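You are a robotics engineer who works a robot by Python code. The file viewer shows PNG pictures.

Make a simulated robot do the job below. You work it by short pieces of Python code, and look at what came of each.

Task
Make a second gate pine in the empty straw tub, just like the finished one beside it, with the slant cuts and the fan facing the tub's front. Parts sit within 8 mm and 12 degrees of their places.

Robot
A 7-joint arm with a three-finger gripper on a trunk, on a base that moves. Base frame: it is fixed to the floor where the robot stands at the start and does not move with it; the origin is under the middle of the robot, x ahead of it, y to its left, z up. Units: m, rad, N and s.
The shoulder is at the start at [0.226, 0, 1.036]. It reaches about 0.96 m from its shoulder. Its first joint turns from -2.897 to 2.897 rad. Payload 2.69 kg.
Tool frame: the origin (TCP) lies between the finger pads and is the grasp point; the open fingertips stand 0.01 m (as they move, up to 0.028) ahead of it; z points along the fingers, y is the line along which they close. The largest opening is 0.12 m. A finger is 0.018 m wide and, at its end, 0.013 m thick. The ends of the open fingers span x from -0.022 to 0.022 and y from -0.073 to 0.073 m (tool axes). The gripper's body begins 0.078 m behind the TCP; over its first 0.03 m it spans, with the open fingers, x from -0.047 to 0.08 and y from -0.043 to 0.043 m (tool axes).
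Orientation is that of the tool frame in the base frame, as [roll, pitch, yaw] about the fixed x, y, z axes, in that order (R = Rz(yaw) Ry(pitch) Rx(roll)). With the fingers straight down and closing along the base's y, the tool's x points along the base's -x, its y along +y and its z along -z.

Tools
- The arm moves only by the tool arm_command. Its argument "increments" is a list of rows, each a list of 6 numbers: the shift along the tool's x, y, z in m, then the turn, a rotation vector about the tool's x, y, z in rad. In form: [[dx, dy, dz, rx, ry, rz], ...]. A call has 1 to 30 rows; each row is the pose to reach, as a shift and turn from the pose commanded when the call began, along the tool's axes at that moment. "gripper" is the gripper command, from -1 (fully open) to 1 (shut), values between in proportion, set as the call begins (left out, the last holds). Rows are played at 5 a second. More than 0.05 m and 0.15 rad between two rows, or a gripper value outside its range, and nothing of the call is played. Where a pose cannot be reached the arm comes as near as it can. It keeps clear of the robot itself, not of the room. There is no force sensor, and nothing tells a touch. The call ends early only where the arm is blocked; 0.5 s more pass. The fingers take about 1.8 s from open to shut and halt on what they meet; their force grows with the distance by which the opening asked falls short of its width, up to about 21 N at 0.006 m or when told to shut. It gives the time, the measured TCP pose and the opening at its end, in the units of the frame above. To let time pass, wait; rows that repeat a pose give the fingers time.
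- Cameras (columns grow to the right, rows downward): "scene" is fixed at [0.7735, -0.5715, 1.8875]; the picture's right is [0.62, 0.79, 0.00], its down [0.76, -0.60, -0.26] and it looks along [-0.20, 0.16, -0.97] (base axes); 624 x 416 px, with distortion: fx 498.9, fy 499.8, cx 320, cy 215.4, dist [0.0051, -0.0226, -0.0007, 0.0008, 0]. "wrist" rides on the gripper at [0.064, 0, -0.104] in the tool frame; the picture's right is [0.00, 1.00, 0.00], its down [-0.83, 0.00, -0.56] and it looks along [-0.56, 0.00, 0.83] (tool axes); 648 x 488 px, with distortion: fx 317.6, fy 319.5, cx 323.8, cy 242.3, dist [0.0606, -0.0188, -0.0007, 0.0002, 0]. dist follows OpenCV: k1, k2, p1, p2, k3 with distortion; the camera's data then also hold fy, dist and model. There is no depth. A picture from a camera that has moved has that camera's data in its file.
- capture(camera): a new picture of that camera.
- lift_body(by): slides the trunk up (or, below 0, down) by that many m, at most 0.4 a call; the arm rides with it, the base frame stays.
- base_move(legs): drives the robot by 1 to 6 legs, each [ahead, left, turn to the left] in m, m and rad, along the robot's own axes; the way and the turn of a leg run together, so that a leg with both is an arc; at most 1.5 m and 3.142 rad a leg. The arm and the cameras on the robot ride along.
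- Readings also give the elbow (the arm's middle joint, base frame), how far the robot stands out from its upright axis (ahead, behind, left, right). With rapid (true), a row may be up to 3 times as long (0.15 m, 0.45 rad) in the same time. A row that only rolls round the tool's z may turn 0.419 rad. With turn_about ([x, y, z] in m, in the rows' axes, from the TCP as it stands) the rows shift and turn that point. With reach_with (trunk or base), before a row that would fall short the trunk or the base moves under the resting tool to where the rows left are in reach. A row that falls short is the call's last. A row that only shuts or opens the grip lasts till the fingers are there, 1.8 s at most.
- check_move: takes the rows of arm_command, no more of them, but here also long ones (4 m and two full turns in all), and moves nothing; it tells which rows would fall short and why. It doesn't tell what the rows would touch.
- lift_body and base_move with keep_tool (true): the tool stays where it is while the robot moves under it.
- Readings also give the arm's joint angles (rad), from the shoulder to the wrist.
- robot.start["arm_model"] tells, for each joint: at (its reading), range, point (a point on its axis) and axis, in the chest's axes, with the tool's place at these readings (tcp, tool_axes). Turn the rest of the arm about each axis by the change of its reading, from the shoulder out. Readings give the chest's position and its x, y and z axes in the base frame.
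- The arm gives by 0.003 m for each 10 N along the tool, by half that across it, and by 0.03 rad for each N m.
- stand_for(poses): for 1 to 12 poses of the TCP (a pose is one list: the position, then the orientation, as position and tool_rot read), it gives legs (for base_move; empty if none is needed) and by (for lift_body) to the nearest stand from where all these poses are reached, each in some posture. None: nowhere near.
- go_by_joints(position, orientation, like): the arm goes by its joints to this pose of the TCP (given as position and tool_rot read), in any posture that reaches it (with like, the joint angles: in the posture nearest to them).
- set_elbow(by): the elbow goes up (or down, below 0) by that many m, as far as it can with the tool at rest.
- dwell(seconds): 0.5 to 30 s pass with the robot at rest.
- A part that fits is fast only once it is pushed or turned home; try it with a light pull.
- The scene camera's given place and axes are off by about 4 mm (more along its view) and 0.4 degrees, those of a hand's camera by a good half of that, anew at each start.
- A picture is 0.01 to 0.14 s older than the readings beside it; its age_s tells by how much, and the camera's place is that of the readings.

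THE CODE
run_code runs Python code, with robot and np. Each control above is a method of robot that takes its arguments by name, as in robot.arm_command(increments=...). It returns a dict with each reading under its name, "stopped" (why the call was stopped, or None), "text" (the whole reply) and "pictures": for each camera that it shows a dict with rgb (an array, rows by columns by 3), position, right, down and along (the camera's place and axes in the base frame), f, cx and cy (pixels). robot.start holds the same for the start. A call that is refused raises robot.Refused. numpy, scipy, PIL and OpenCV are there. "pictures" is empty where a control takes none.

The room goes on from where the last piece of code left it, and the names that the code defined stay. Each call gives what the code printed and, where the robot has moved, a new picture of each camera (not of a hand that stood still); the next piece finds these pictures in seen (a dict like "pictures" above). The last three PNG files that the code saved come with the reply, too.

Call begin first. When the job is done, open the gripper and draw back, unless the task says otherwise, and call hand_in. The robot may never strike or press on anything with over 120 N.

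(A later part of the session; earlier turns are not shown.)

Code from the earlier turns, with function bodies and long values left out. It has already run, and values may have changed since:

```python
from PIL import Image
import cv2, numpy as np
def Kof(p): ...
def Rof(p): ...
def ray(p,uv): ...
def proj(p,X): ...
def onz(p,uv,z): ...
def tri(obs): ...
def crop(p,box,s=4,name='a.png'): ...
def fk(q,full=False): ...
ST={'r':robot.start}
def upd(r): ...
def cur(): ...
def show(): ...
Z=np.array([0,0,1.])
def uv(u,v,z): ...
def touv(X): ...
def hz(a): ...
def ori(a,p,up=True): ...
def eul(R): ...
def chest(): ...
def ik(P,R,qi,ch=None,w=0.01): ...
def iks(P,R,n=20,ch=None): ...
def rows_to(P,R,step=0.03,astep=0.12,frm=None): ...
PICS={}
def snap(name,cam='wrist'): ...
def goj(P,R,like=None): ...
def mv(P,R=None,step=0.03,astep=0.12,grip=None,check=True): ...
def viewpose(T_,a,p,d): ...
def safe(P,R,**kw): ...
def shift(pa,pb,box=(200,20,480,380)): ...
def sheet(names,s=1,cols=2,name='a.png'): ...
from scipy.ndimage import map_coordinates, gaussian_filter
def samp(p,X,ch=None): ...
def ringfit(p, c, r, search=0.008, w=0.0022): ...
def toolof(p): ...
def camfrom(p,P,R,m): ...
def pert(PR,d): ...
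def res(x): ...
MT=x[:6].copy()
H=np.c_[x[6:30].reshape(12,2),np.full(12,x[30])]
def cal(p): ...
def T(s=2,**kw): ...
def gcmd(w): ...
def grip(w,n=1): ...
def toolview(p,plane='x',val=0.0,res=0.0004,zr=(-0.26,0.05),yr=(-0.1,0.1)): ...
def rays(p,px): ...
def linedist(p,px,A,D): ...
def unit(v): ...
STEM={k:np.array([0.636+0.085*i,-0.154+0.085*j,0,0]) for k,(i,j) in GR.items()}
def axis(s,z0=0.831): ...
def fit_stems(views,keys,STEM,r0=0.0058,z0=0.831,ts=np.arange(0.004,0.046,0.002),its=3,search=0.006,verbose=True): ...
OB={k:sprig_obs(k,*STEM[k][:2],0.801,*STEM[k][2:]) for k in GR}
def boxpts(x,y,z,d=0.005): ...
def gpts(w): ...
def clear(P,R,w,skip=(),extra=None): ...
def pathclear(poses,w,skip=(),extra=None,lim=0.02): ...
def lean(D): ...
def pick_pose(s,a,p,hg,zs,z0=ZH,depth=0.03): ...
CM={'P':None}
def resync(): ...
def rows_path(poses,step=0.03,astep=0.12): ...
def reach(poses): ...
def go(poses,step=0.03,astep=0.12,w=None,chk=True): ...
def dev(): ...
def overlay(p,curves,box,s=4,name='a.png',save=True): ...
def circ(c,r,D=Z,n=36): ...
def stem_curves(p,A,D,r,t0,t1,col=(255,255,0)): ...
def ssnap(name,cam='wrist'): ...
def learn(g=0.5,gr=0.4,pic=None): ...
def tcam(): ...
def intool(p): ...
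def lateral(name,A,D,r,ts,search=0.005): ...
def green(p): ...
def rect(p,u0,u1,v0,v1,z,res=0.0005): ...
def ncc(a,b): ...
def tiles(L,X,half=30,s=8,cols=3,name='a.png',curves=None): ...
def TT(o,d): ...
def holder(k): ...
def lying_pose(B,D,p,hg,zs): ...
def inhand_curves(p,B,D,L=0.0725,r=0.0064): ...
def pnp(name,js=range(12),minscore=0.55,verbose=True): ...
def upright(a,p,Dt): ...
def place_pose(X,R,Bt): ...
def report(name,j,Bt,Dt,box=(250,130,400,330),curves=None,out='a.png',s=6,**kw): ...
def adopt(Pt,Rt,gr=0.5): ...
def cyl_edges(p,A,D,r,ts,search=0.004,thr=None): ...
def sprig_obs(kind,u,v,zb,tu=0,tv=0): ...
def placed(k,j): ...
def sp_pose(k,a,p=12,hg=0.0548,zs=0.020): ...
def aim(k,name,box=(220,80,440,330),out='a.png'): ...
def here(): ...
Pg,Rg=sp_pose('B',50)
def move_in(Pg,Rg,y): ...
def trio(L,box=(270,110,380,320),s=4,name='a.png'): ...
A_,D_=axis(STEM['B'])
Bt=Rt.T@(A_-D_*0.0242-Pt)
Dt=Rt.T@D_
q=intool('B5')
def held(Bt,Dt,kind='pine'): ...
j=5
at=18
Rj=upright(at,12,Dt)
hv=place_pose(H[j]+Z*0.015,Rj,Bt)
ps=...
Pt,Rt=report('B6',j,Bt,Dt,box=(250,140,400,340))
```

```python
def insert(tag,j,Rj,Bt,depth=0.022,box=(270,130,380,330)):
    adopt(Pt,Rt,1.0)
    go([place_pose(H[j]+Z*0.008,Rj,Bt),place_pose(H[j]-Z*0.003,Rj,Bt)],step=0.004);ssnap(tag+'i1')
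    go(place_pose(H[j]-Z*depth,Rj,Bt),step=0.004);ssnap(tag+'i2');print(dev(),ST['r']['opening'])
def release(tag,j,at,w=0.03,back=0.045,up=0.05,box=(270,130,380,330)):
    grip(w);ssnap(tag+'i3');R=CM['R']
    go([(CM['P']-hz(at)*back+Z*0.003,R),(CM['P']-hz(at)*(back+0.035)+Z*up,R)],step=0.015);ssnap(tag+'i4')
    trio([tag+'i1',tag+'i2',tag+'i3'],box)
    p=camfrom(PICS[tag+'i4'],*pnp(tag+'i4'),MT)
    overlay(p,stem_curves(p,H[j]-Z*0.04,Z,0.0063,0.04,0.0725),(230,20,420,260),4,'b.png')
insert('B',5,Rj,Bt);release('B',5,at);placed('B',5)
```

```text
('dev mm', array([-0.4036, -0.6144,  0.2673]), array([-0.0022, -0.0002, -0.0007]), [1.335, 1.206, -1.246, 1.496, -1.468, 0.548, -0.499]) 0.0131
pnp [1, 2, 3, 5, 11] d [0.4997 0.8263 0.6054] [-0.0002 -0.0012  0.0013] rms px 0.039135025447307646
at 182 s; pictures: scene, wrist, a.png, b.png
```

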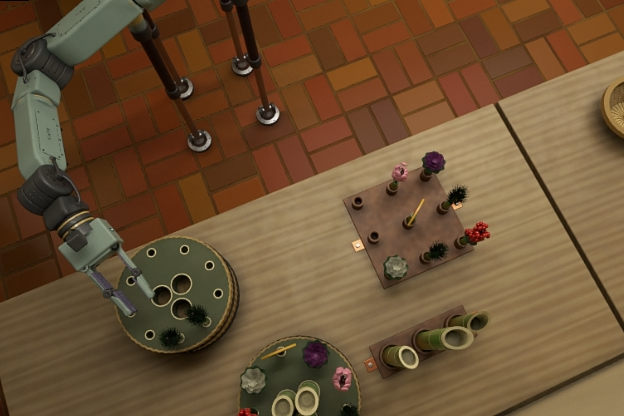

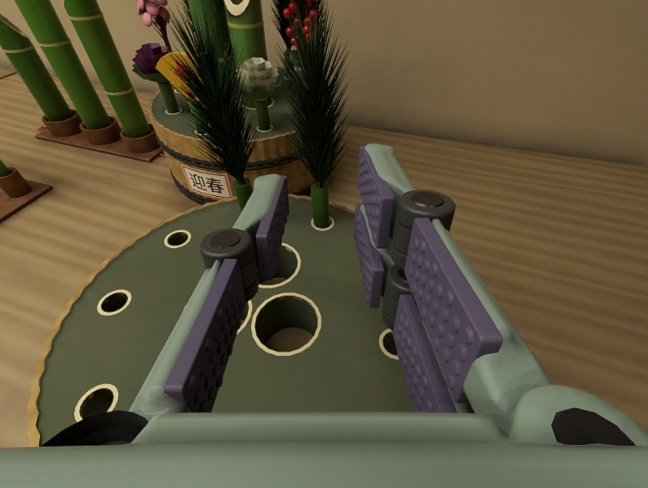

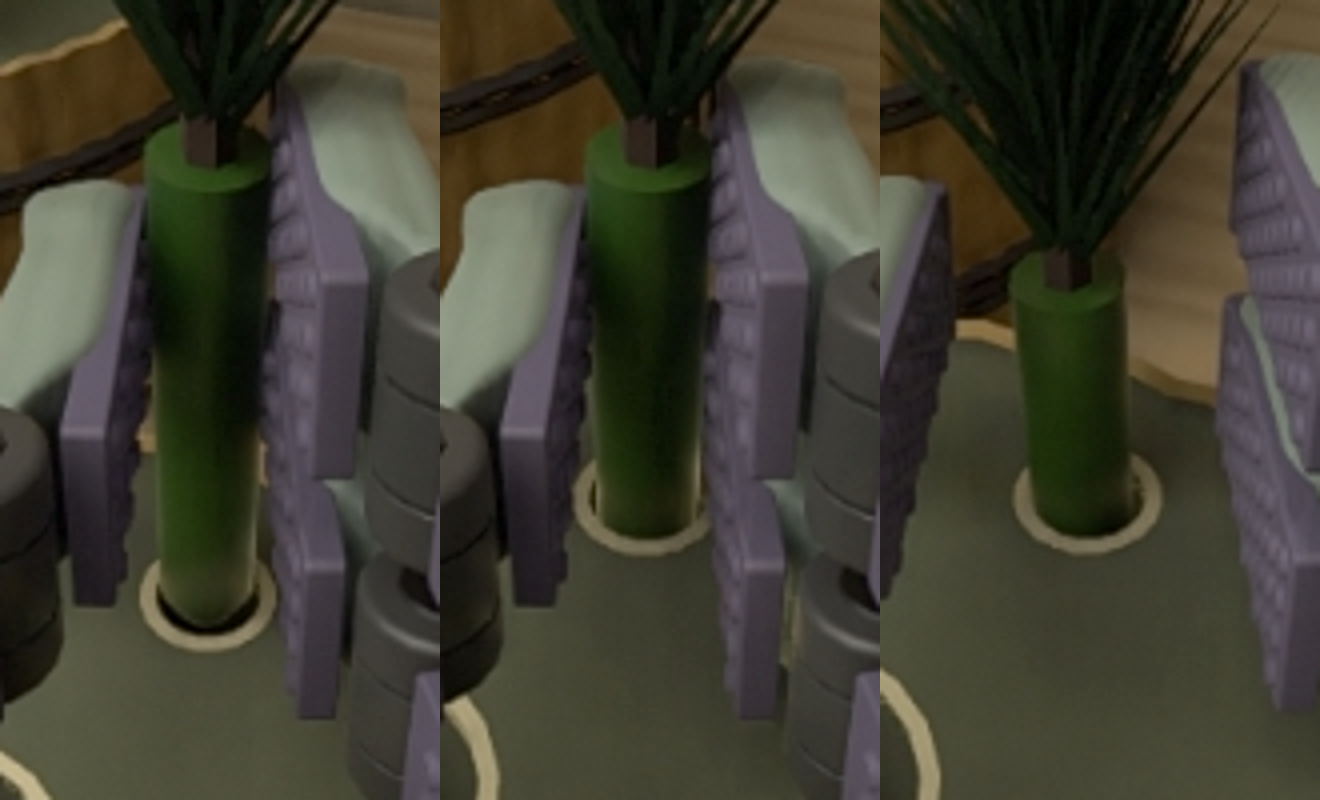

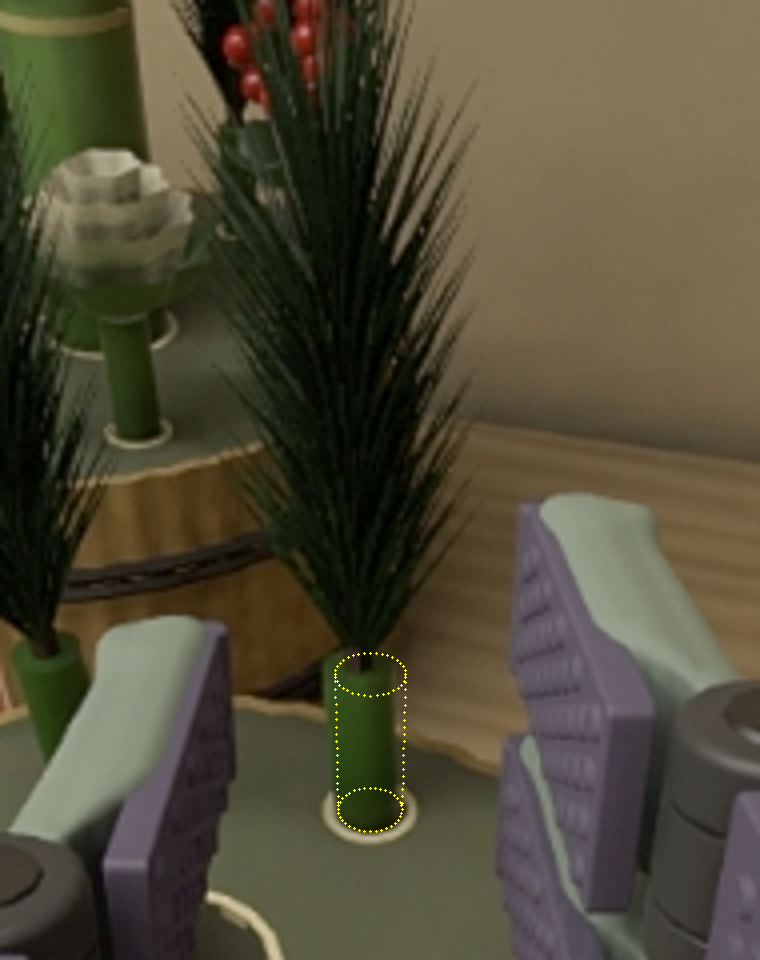

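```python
learn()
go([(uv(0.62,-0.58,1.10),ori(18,20)),(uv(0.70,-0.32,1.12),ori(25,20))],step=0.04,w=0.12)
TB=uv(0.95,-0.147,0.96)
for n,(a,p_,d) in dict(b3=(50,12,0.34),b4=(5,14,0.31)).items():
    ps=viewpose(TB,a,p_,d);c=pathclear([here(),ps],0.12,lim=0.04);ok=reach([ps]);print(n,touv(ps[0]),c,ok)
    if ok[0] and (not c or min(c.values())>12): go(ps,step=0.04);ssnap(n);learn(pic=n);print(dev())
BAM={'mid':np.array([0.952,-0.222,0,0]),'tall':np.array([0.952,-0.147,0,0]),'short':np.array([0.952,-0.073,0,0])}
SB,dv=fit_stems([n for n in ['b1','b2','b3','b4','v3','r1','r5','A14','B5','t6'] if n in PICS],list(BAM),BAM,r0=0.0167,z0=0.83,ts=np.arange(0.012,0.11,0.004),search=0.008)
sheet(['b3','b4'])
```

```text
b3 [ 0.8544 -0.261   1.1193] {} (True, 'every row is in reach')
('dev mm', array([-1.8335,  1.0811,  0.4766]), array([0.0031, 0.0001, 0.0055]), [0.614, 1.511, -1.025, 1.023, -1.162, 0.829, -0.703])
b4 [ 0.8275 -0.1577  1.1022] {} (True, 'every row is in reach')
('dev mm', array([-0.8805, -0.8432,  1.0875]), array([ 0.    , -0.0006, -0.0009]), [0.503, 1.717, -1.405, 1.525, -2.606, 1.042, 1.215])
r 0.016076999360747492 rms 0.000619852673117625
mid [ 0.9534 -0.2231  0.0088  0.0038] [0.001  0.0005 0.004  0.0018] [('b1', 32), ('b2', 24), ('b3', 20), ('b4', 38), ('v3', 34), ('r1', 24), ('r5', 48), ('A14', 20), ('t6', 44)]
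tall [ 0.9515 -0.1485  0.0206 -0.0096] [0.001  0.0005 0.0044 0.0019] [('b1', 40), ('b2', 42), ('b3', 32), ('b4', 40), ('v3', 40), ('r1', 50), ('r5', 48), ('B5', 46), ('t6', 36)]
short [ 0.9548 -0.074  -0.0082 -0.0161] [0.0011 0.0007 0.0047 0.0028] [('b1', 40), ('b2', 38), ('b3', 38), ('b4', 32), ('v3', 32), ('r1', 46), ('r5', 24), ('B5', 42), ('t6', 28)]
at 189 s; pictures: scene, wrist, a.png
```

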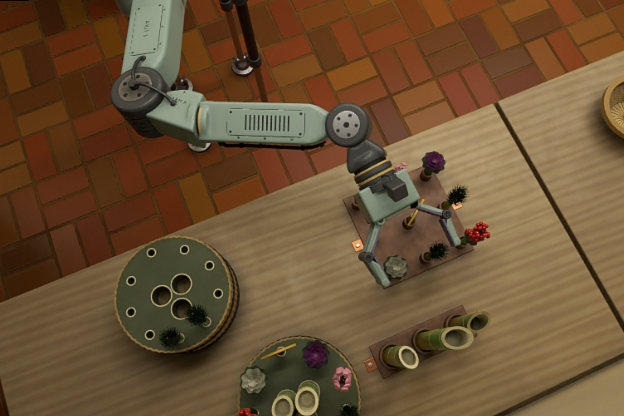

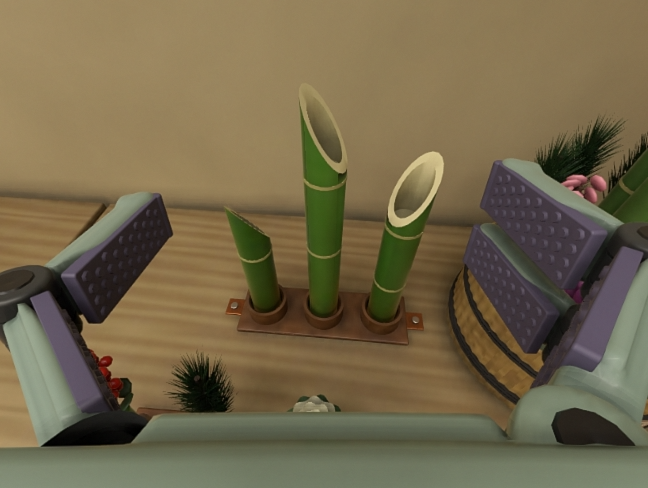

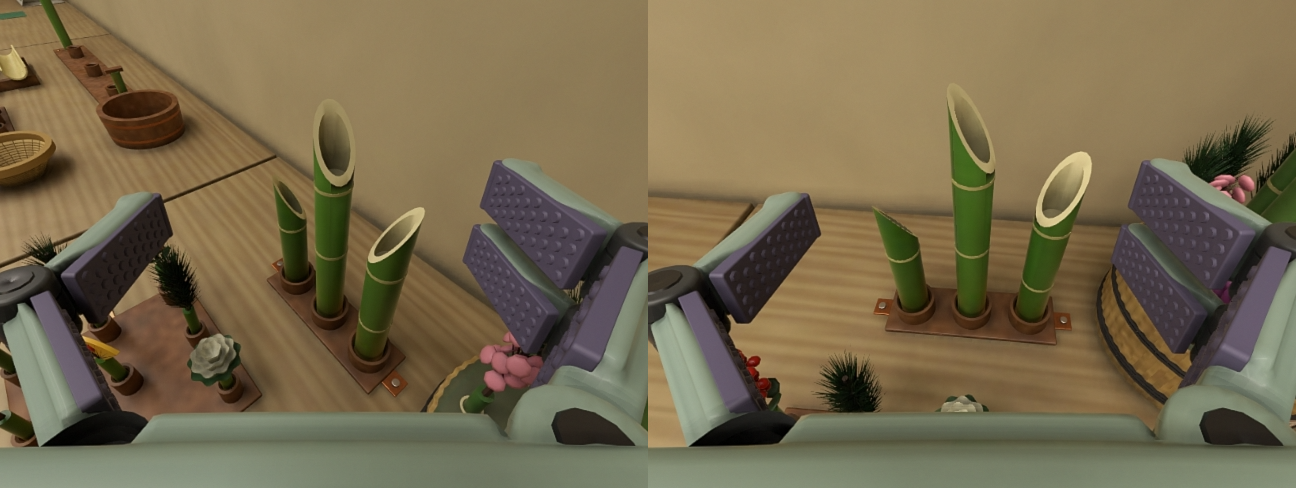

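```python
from scipy.optimize import minimize
RB=0.017
def cut(A,D,hc,phi,r,m=1.73,n=60):
    L=lean(D);th=np.linspace(0,2*np.pi,n,endpoint=False);e1=L@hz(phi);e2=L@hz(phi+90)
    return A+D*hc+r*(np.cos(th)[:,None]*(e1-m*D)+np.sin(th)[:,None]*e2)
def gradimg(p,sg):
    key='gr%g'%sg
    if key not in p:
        im=p['rgb'].astype(float);p[key]=[(gaussian_filter(im[...,c],sg,order=(0,1)),gaussian_filter(im[...,c],sg,order=(1,0))) for c in range(3)]
    return p[key]
def edgescore(p,q,sg):
    t=np.roll(q,-1,0)-np.roll(q,1,0);nn=np.c_[t[:,1],-t[:,0]];nn/=np.linalg.norm(nn,axis=1)[:,None]+1e-9;s=0
    for gx,gy in gradimg(p,sg): s=s+(map_coordinates(gx,[q[:,1],q[:,0]],order=1)*nn[:,0]+map_coordinates(gy,[q[:,1],q[:,0]],order=1)*nn[:,1])**2
    return np.sqrt(np.sqrt(s)).mean()
def fit_cut(p,A,D,hc,phi,m=1.73,ri=0.012,ro=RB,span=20):
    def sc_(x,sg):
        o=np.array([x[1],x[2]]);return -(edgescore(p,proj(p,cut(A,D,hc,x[0],ro,m))+o,sg)+0.7*edgescore(p,proj(p,cut(A,D,hc,x[0],ri,m))+o,sg))+0.002*(o@o)/4
    best=min((([ph,dx,dy],sc_([ph,dx,dy],1.3)) for ph in np.arange(phi-span,phi+span+1,5) for dx in range(-4,5,2) for dy in range(-6,7,2)),key=lambda t:t[1])
    x=np.array(best[0],float)
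    for sg in(1.3,0.7): s=minimize(sc_,x,args=(sg,),method='Nelder-Mead',options=dict(initial_simplex=x+np.vstack([np.zeros(3),np.diag([3,1,1])]),xatol=0.05,fatol=1e-4));x=s.x
    return x,-s.fun
for k,(t1) in dict(mid=0.14,tall=0.19,short=0.10).items():
    S_,dv=fit_stems(['b1','b2','b3','b4','v3','r1','r5','t6'],[k],{k:SB[k]},r0=0.0163,z0=0.83,ts=np.arange(0.012,t1,0.005),search=0.005);BAM[k]=S_[k]
CUT={'tall':[0.243,-115],'mid':[0.193,135],'short':[0.143,-80]}
ims=[]
for k in CUT:
    row=[]
    for n in ['b1','b2','b3','b4','v3']:
        p=cal(n);A_,D_=axis(BAM[k],0.83);x,s_=fit_cut(p,A_,D_,*CUT[k]);print(k,n,x,round(s_,2))
        q=proj(p,A_+D_*CUT[k][0])[0].astype(int);p2=dict(p);p2['cx']+=x[1];p2['cy']+=x[2]
        row.append(overlay(p2,[(cut(A_,D_,CUT[k][0],x[0],r_),(255,0,0)) for r_ in(RB,0.012)],(q[0]-45,q[1]-60,q[0]+45,q[1]+60),4,save=False))
    ims.append(np.hstack(row))
Image.fromarray(np.vstack(ims)).save('a.png')
```

```text
r 0.01605442964015305 rms 0.0006227257624420436
mid [ 0.9494 -0.2233  0.0177  0.0023] [0.0014 0.0006 0.0048 0.0018] [('b1', 42), ('b2', 38), ('b3', 32), ('b4', 44), ('v3', 40), ('r1', 32), ('r5', 52), ('t6', 34)]
r 0.016001663926275146 rms 0.0005690455238865961
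tall [ 0.9475 -0.149   0.0067 -0.0057] [0.0016 0.0006 0.004  0.0015] [('b1', 68), ('b2', 62), ('b3', 70), ('b4', 64), ('v3', 64), ('r1', 68), ('r5', 50), ('t6', 26)]
r 0.015514179833125702 rms 0.0005447625097691584
short [ 0.9534 -0.0739 -0.0141 -0.0294] [0.0015 0.0008 0.0057 0.0038] [('b1', 28), ('b2', 26), ('b3', 30), ('b4', 24), ('v3', 30), ('r1', 34), ('r5', 18), ('t6', 24)]
tall b1 [-105.9615   -4.5768    0.1905] 7.65
tall b2 [-98.6646   4.3674   3.2292] 6.78
tall b3 [-96.2186   7.08     3.048 ] 7.12
tall b4 [-110.1583   -1.6549   -0.0561] 7.69
tall v3 [-101.8727   -1.4658    1.9501] 8.47
mid b1 [131.1923  -2.3312   0.2941] 12.28
mid b2 [131.7195   3.4223   1.1211] 11.25
mid b3 [132.893    5.8342   1.2489] 11.86
mid b4 [131.1425  -1.8343   0.7985] 11.91
mid v3 [132.7769  -0.2945   1.5933] 12.95
short b1 [-39.0665  -0.3823  -0.5812] 10.14
short b2 [-56.754    4.1761   4.4326] 5.51
short b3 [-34.8131   4.7415   0.7208] 8.76
short b4 [-32.8605   0.3231   2.2398] 8.71
short v3 [-32.5593   0.3896   3.2632] 8.67
at 189 s; pictures: a.png
```

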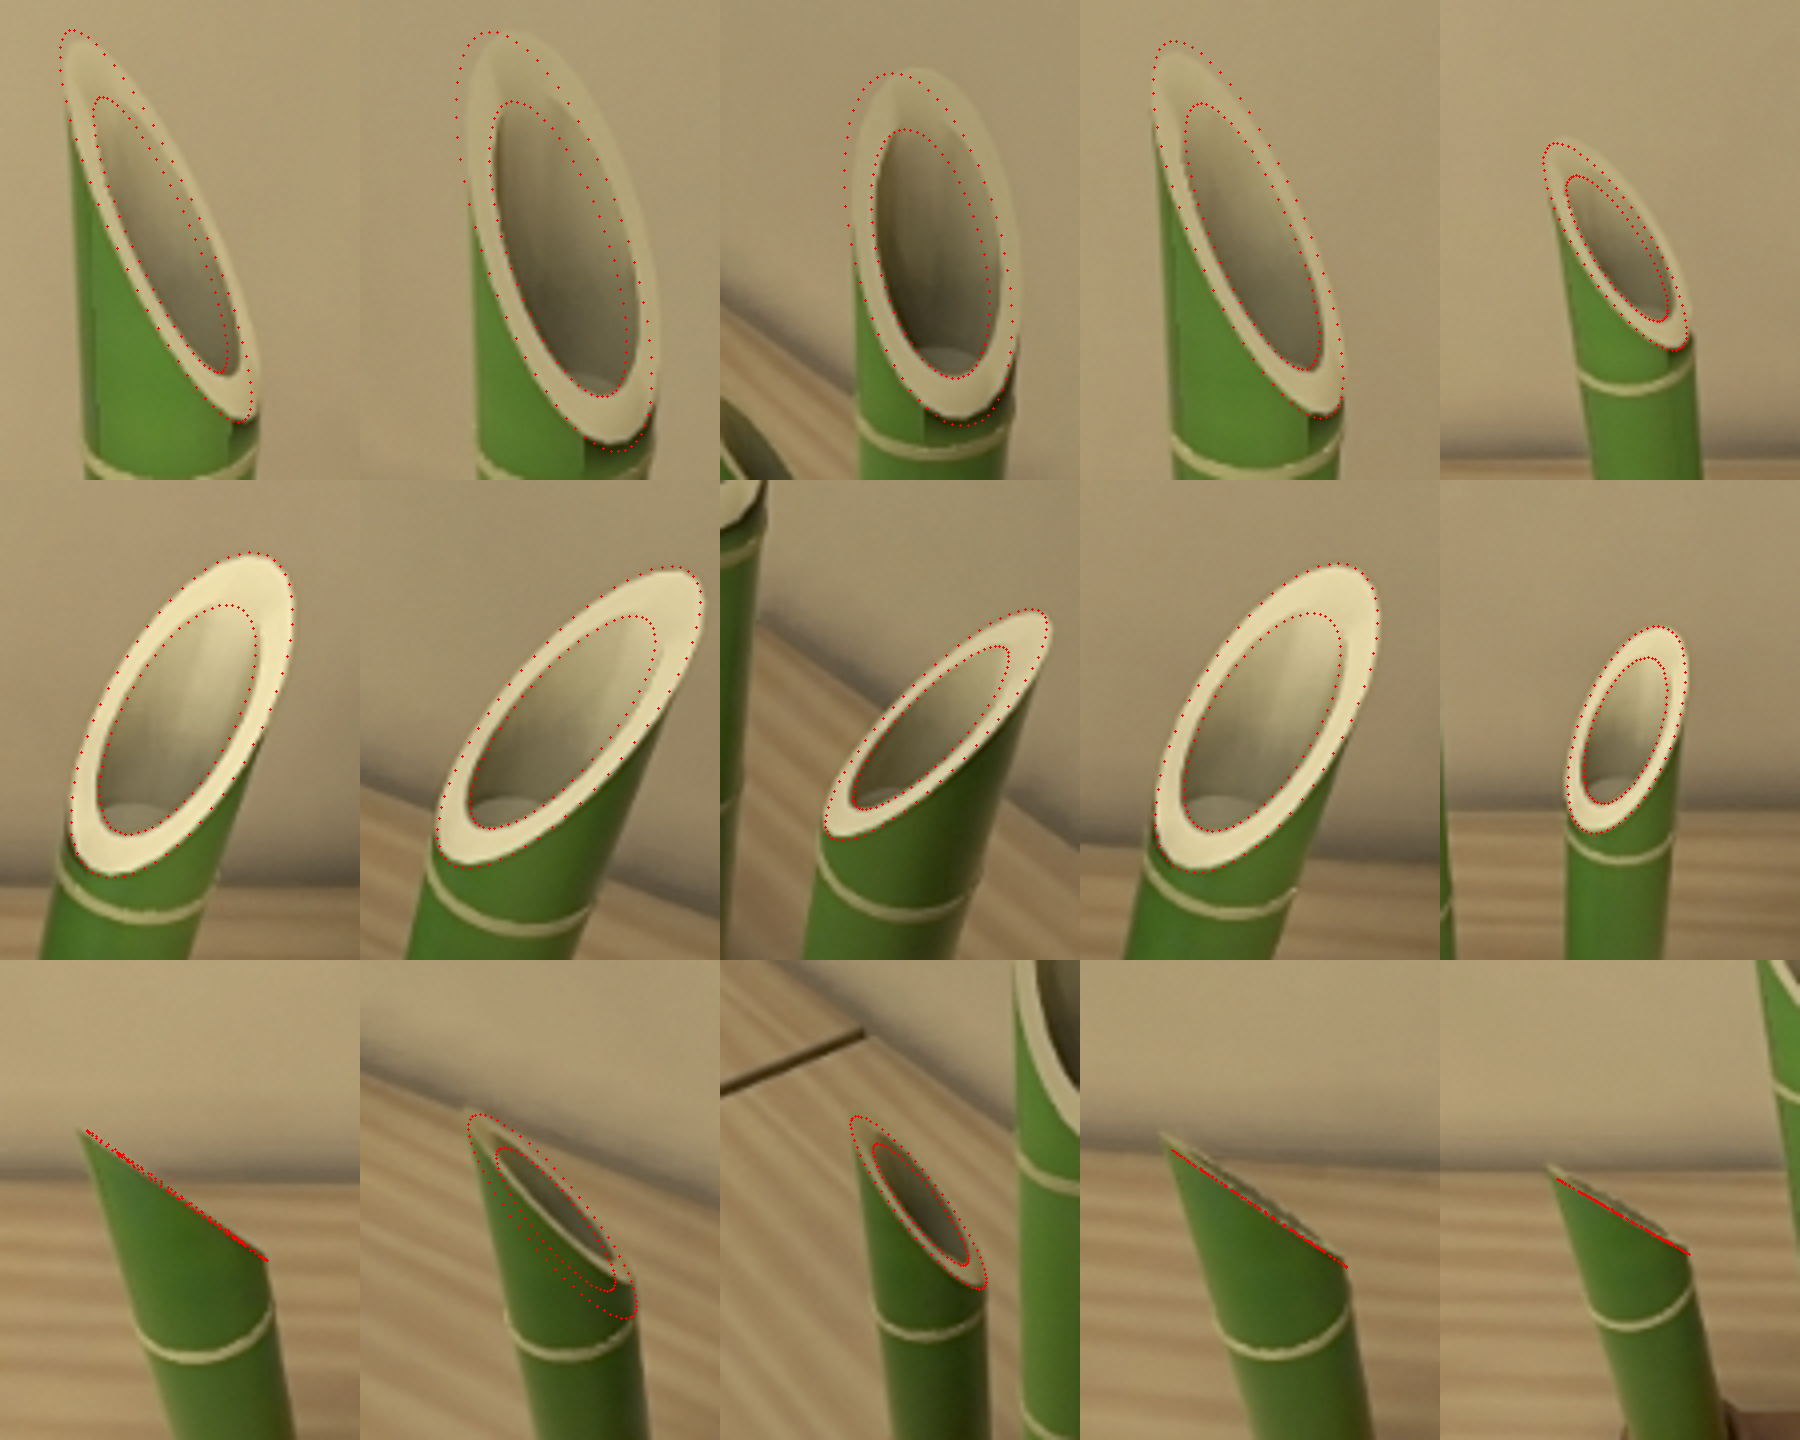

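```python
def fit_cut3(views,C0,phi,D=Z,ri=0.012,m=1.73):
    ps=[cal(n) if isinstance(n,str) else n for n in views]
    def sc_(x,sg): return -np.mean([edgescore(p,proj(p,cut(x[:3]/1000,D,0,x[3],RB,m)),sg)+edgescore(p,proj(p,cut(x[:3]/1000,D,0,x[3],ri,m)),sg) for p in ps])
    x=np.r_[C0*1000,phi]
    for sg in(2.0,1.3,0.8): s=minimize(sc_,x,args=(sg,),method='Nelder-Mead',options=dict(initial_simplex=x+np.vstack([np.zeros(4),np.diag([2,2,2,4])]),xatol=0.05,fatol=1e-4));x=s.x
    return x[:3]/1000,x[3],-s.fun
C3={}
for k,c0,ph,vs in [('mid',(0.957,-0.223,1.022),132,['b1','b2','b3','b4','v3']),('tall',(0.956,-0.149,1.072),-111,['b1','b2','b3','b4','v3']),('short',(0.955,-0.075,0.972),-37,['b2','b3'])]:
    c,ph,s_=fit_cut3(vs,uv(*c0),ph);C3[k]=(c,ph);print(k,touv(c),ph,s_)
ims=[]
for n in ['b3','b4','b2']:
    p=cal(n);cv=[]
    for k,(c,ph) in C3.items():
        f=np.r_[c[:2],0.83];cv+=[(cut(c,Z,0,ph,r_),(255,0,0)) for r_ in(RB,0.012)]+stem_curves(p,f,Z,RB,0,c[2]-0.86)[:2]+[(circ(f,0.024),(0,255,255))]
    ims.append(overlay(p,cv,(210,40,470,390),3,save=False))
Image.fromarray(np.hstack(ims)).save('a.png')
```

```text
mid [ 0.96   -0.2232  1.0159] 134.8644877984146 12.032178881231086
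tall [ 0.9598 -0.1477  1.0649] -103.00319499704375 8.256482768977357
short [ 0.9546 -0.0834  0.9742] -28.52959047346999 7.893840703107512
at 189 s; pictures: none, as the robot has not moved
```

```python
for k,c0,ph,vs in [('mid',(0.957,-0.223,1.02),132,['b1','b2','b3','b4','v3','r1','A14','v1']),('tall',(0.956,-0.149,1.07),-111,['b1','b2','b3','b4','v3','v1','v2']),('short',(0.955,-0.075,0.97),-37,['b2','b3','v1','t6'])]:
    c,ph,s_=fit_cut3(vs,uv(*c0),ph);C3[k]=(c,ph);print(k,touv(c),ph,s_)
ims=[]
for n,box in [('b3',(210,60,470,400)),('b4',(210,60,470,400)),('r1',(370,0,630,340)),('A14',(300,120,560,460)),('t6',(130,0,390,340)),('L3',(0,0,260,340))]:
    p=cal(n);cv=[]
    for k,(c,ph) in C3.items():
        f=np.r_[c[:2],0.83];cv+=[(cut(c,Z,0,ph,r_),(255,0,0)) for r_ in(RB,0.012)]+stem_curves(p,f,Z,RB,0,c[2]-0.86)[:2]+[(circ(f,0.024),(0,255,255))]
    ims.append(overlay(p,cv,box,4,save=False))
Image.fromarray(np.hstack(ims[:2])).resize((1820,1190)).save('a.png');Image.fromarray(np.hstack(ims[2:4])).resize((1820,1190)).save('b.png');Image.fromarray(np.hstack(ims[4:])[:800]).resize((1820,700)).save('c.png')
```

```text
mid [ 0.9588 -0.2235  1.0173] 133.61195061063592 11.544826224833226
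tall [ 0.9588 -0.1477  1.0656] -102.75224214033098 8.22845509596022
short [ 0.9602 -0.0766  0.9627] -41.428644345857435 6.74768278620922
at 189 s; pictures: a.png, b.png, c.png
```

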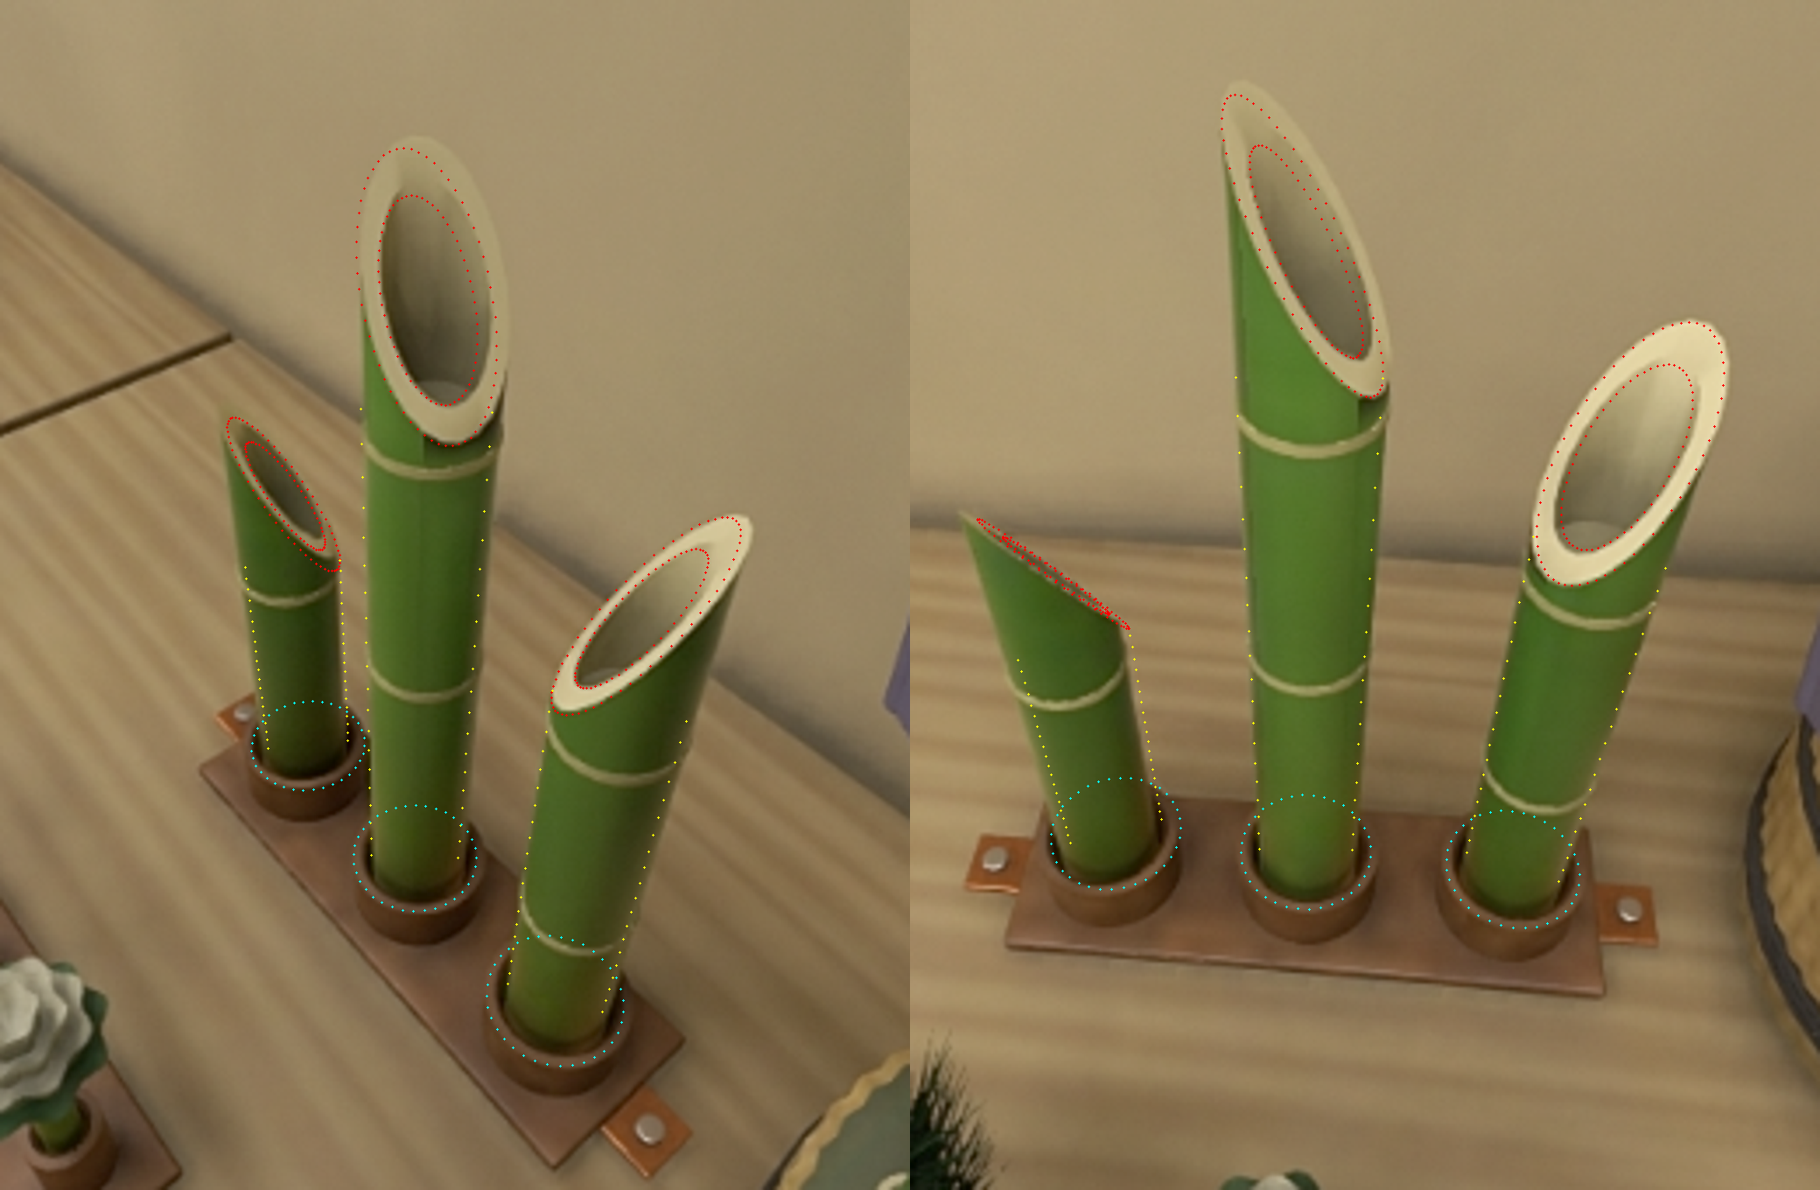

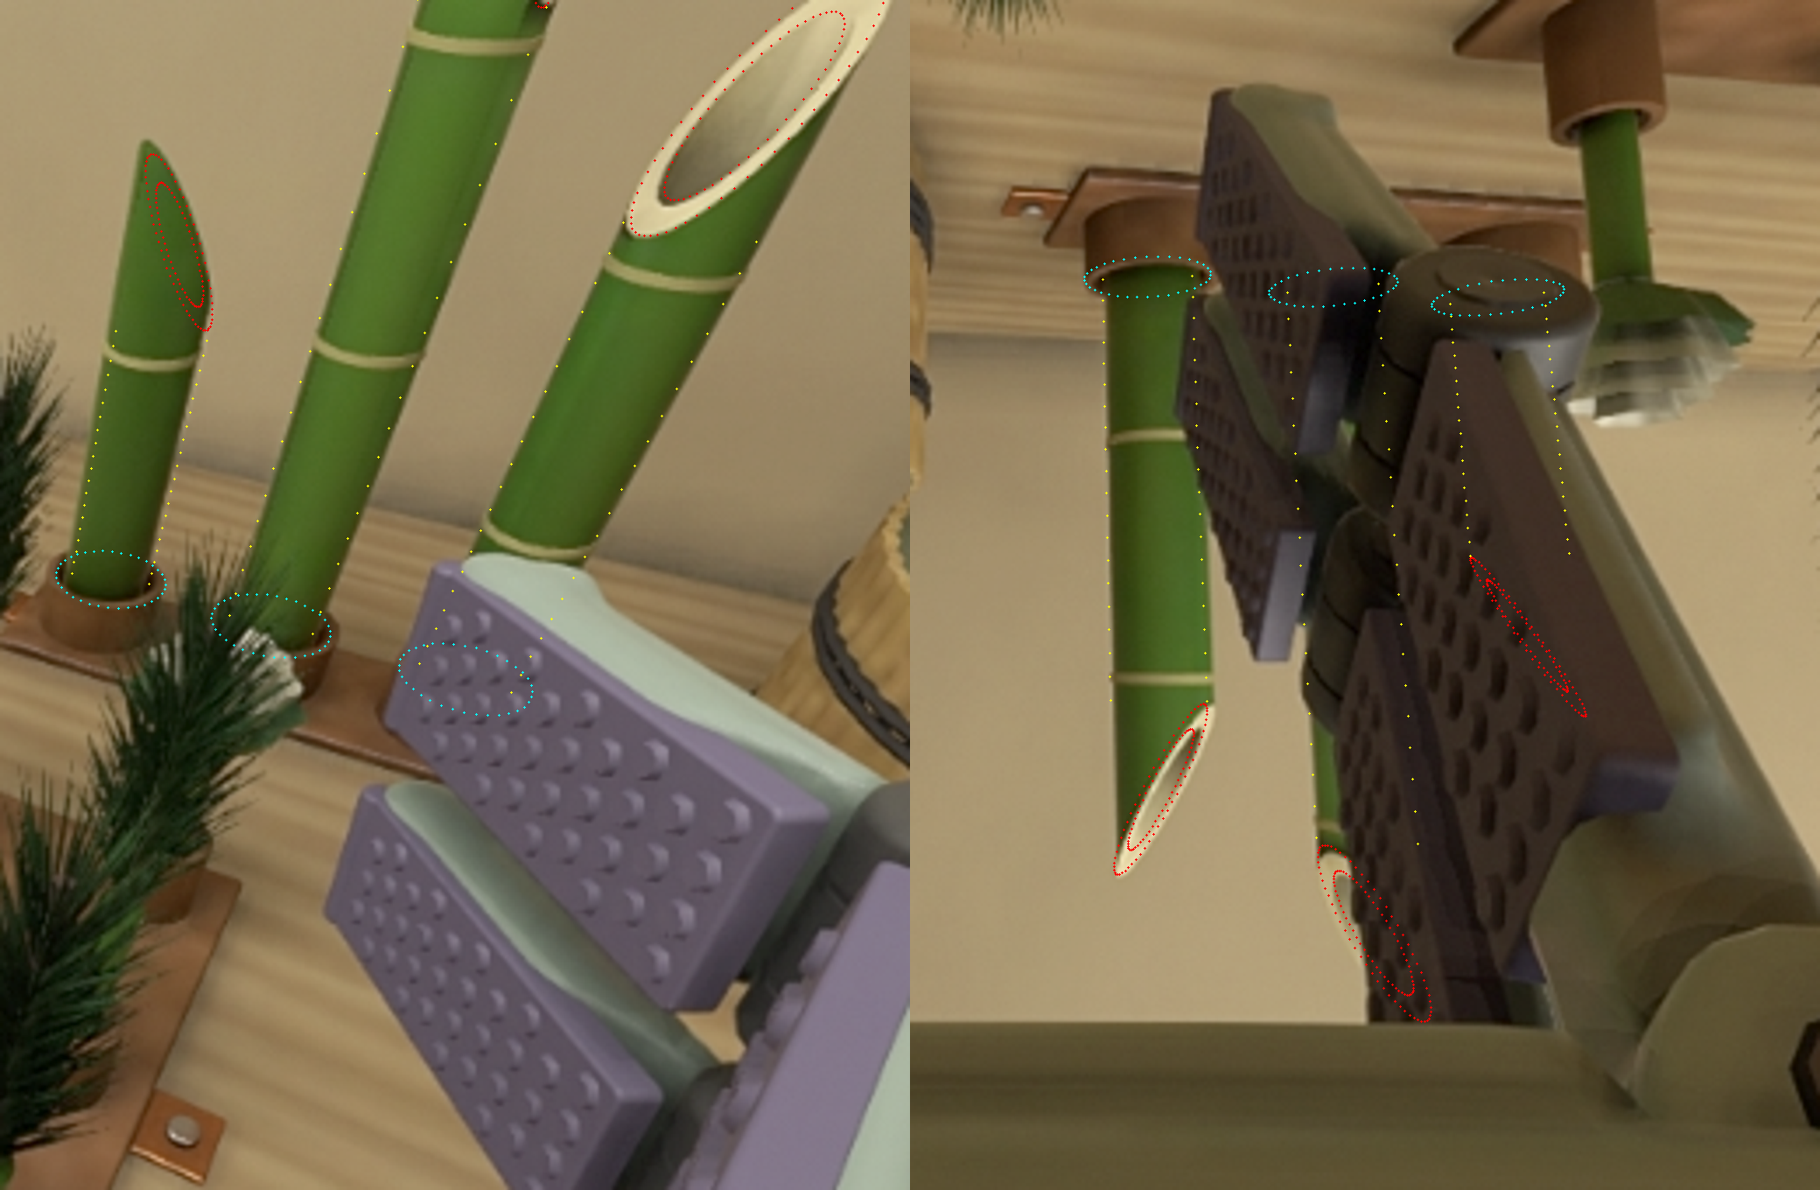

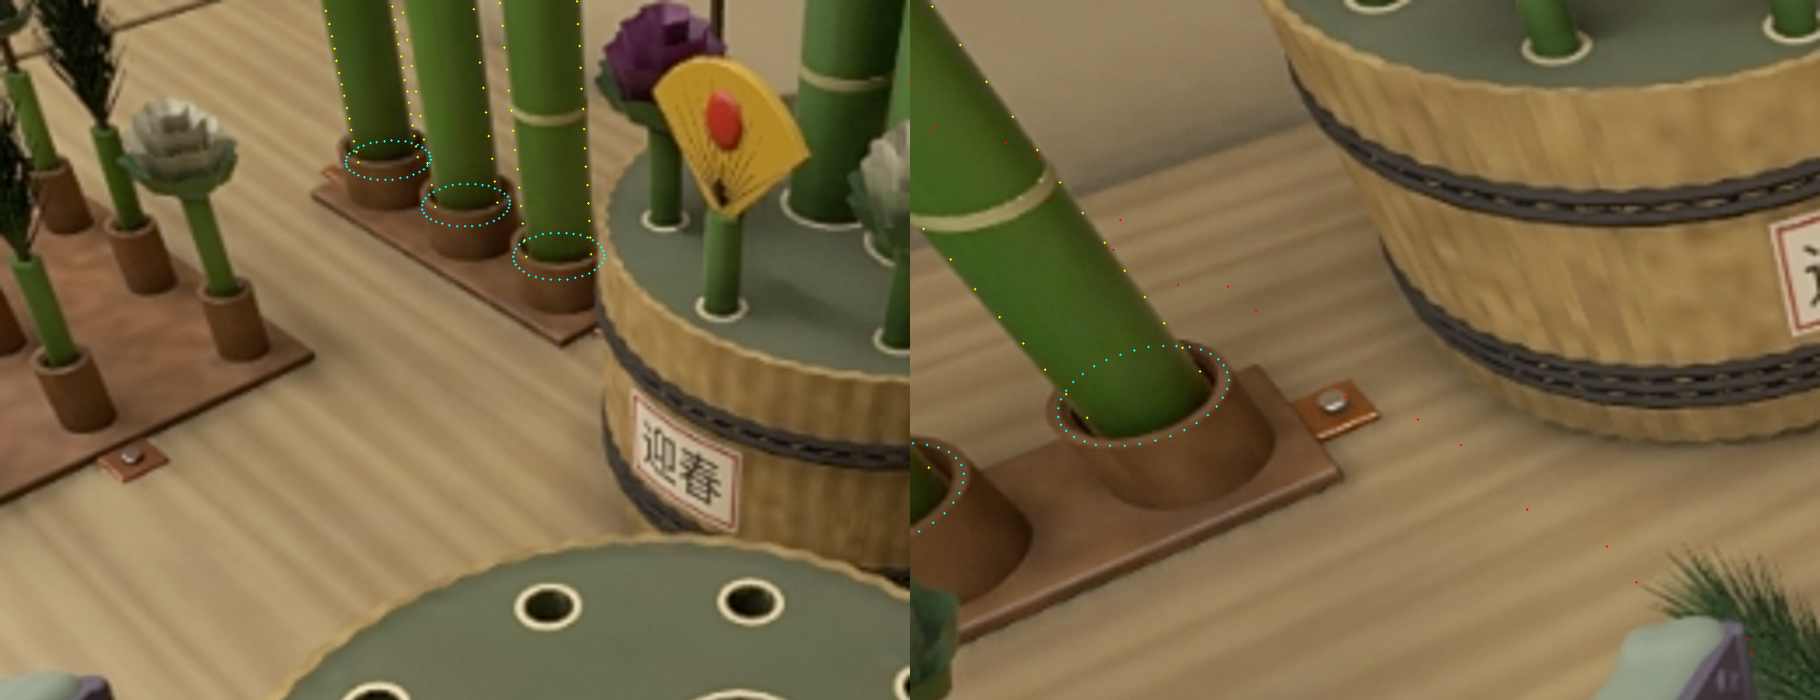

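```python
BX={'tall':(0.958,-0.1485,0.2607,-111),'mid':(0.958,-0.2235,0.2107,132.5),'short':(0.958,-0.0735,0.1607,-36)}
ZB=0.8068
def bam_obs(u,v,zb,hc,phi):
    o=[(u,v,0.0175,zb,zb+hc-0.029)]
    for f in np.linspace(-0.8,0.9,6): o.append((u-np.cos(np.radians(phi))*0.017*f*0.6,v-np.sin(np.radians(phi))*0.017*f*0.6,0.0175*(1-0.6*max(f,0)) ,zb,zb+hc+0.0294*min(1,f+0.3)))
    return o
for k,(u,v,hc,ph) in BX.items(): OB[k]=[(u,v,0.0175,ZB,ZB+hc+0.03)]
OB['bholders']=[(u,v,0.026,0.8,0.831) for u,v,_,_ in BX.values()]
r=upd(robot.base_move(legs=[[0.06,0,0]],keep_tool=True));upd(robot.dwell(seconds=0.5));resync();show()
def bam_pose(k,a,p,hg,zs):
    u,v=BX[k][:2];R=ori(a,p);return uv(u,v,ZB+hg)-R[:,2]*zs,R
Pg,Rg=bam_pose('tall',25,20,0.165,0.010);pre=Pg-hz(25)*0.05
ps=[(pre+Z*0.08-hz(25)*0.03,Rg),(pre,Rg)]
print(pathclear([here()]+ps+[(Pg,Rg)],0.05,lim=0.03),reach(ps+[(Pg,Rg),(Pg+Z*0.13,Rg)]))
def baim(k,name,out='a.png',box=(200,0,450,400),s=3,hg=0.165):
    u,v,hc,ph=BX[k];Pt,Rt=toolof(PICS[name]);A_=uv(u,v,ZB+hg);At=Rt.T@(A_-Pt);Dt=Rt.T@Z;l=lateral(name,At,Dt,0.0165,np.arange(-hg+0.03,0.02,0.004))
    print('pole in tool',At,Dt,'measured y',None if l is None else (round((At[1]+l[0]-0.0006)*1000,2),round(Dt[1]+l[1],3),l[3]))
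    p=cal(name)
    if out: overlay(p,bam_curves(p,uv(u,v,ZB),Z,hc,ph)+[(circ(uv(u,v,0.831),0.026),(0,255,255))],box,s,out)
def bam_curves(p,B,D,hc,ph): return stem_curves(p,B,D,RB,0.0,hc-0.03)[:2]+[(circ(B,RB,D),(255,0,0))]+[(cut(B,D,hc,ph,r_),(255,0,0)) for r_ in(RB,0.012)]
go(ps[0],w=0.05);learn();go(ps[1],step=0.02);ssnap('T1');print(dev());learn(pic='T1');baim('tall','T1')
```

```text
{'time': 191.7, 'position': [0.7558, -0.3657, 1.1026], 'tool_rot': [-3.139, -1.325, -0.172], 'opening': 0.12, 'joint angles': [0.593, 1.74, -1.381, 1.752, -2.601, 1.169, 1.29], 'elbow': [0.2911, -0.5942, 1.0985], 'robot x, y, heading': [-0.1879, -0.2921, -0.254], 'chest position': [-0.0645, -0.3237, 1.0293]}
{'mid': 5.5, 'tall': 7.5, 'short': 13.7} (True, 'every row is in reach')
('dev mm', array([-0.0516, -1.4603,  0.6798]), array([-0.0015, -0.0005, -0.0008]), [0.623, 1.566, -1.499, 1.447, -2.316, 0.571, 0.785])
pole in tool [ 0.0175 -0.0014  0.0568] [ 0.9396  0.0008 -0.3422] measured y (np.float64(-1.19), np.float64(0.005), 32)
at 195 s; pictures: scene, wrist, a.png
```

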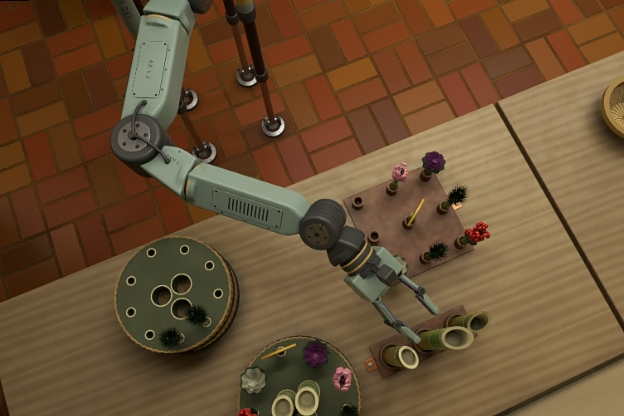

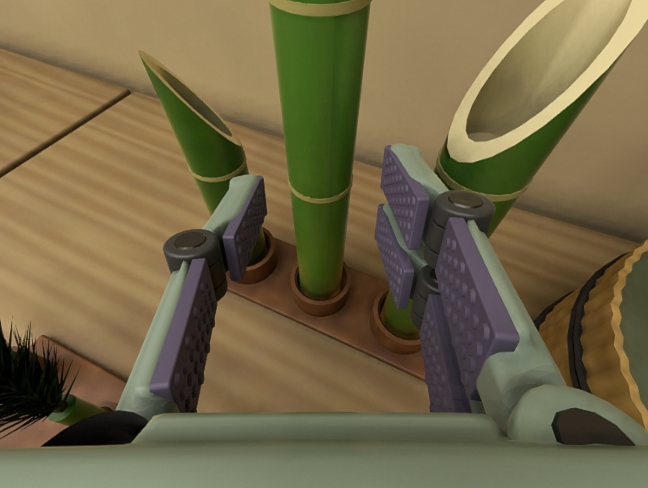

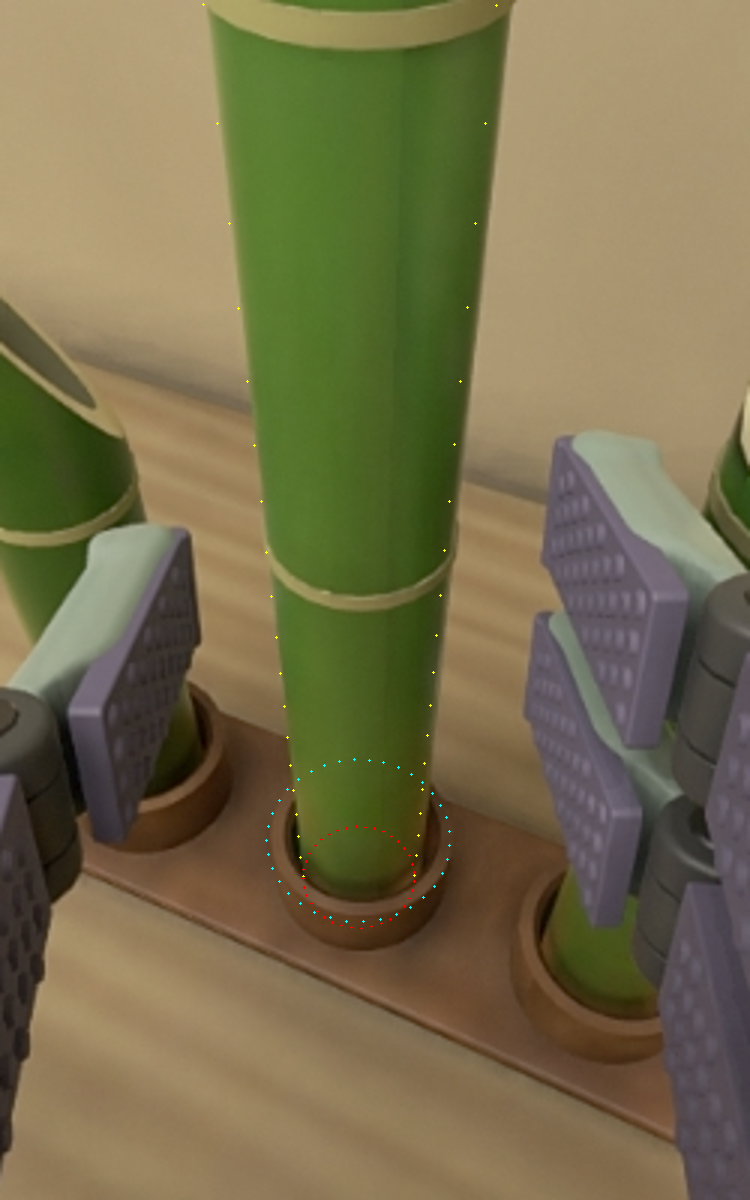

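```python
move_in(Pg,Rg,-0.0012);ssnap('T2');print(dev());baim('tall','T2',None)
grip(0.0);ssnap('T3');print(ST['r']['opening'])
Pt,Rt=toolof(PICS['T3']);Pt2,Rt2=toolof(PICS['T2']);Bt=Rt.T@(uv(*BX['tall'][:2],ZB)-Pt);Dt=Rt.T@Z;Ft=Rt.T@hz(BX['tall'][3]);print(Bt,Dt)
go((CM['P']+Z*0.05,CM['R']),step=0.01);upd(robot.dwell(seconds=2));snap('T4');print(ST['r']['opening'])
q=intool('T4');a=overlay(q,stem_curves(q,Bt,Dt,RB,0.0,0.2)[:2]+[(circ(Bt,RB,Dt),(255,0,0))],(250,150,400,380),5,save=False)
Image.fromarray(np.hstack([overlay(PICS[n],[],(250,150,400,380),5,save=False) for n in('T3',)]+[a])).save('a.png')
```

```text
('dev mm', array([0.1932, 0.5452, 0.1798]), array([-0.0019,  0.0014, -0.0008]), [0.476, 1.581, -1.525, 1.208, -2.206, 0.494, 0.675])
pole in tool [-0.0003  0.0011  0.0104] [ 0.9396  0.0008 -0.3424] measured y (np.float64(0.56), np.float64(0.009), 29)
0.0351
[-0.1552  0.0006  0.0669] [ 0.9395  0.0024 -0.3425]
0.0342
at 202 s; pictures: scene, wrist, a.png
```

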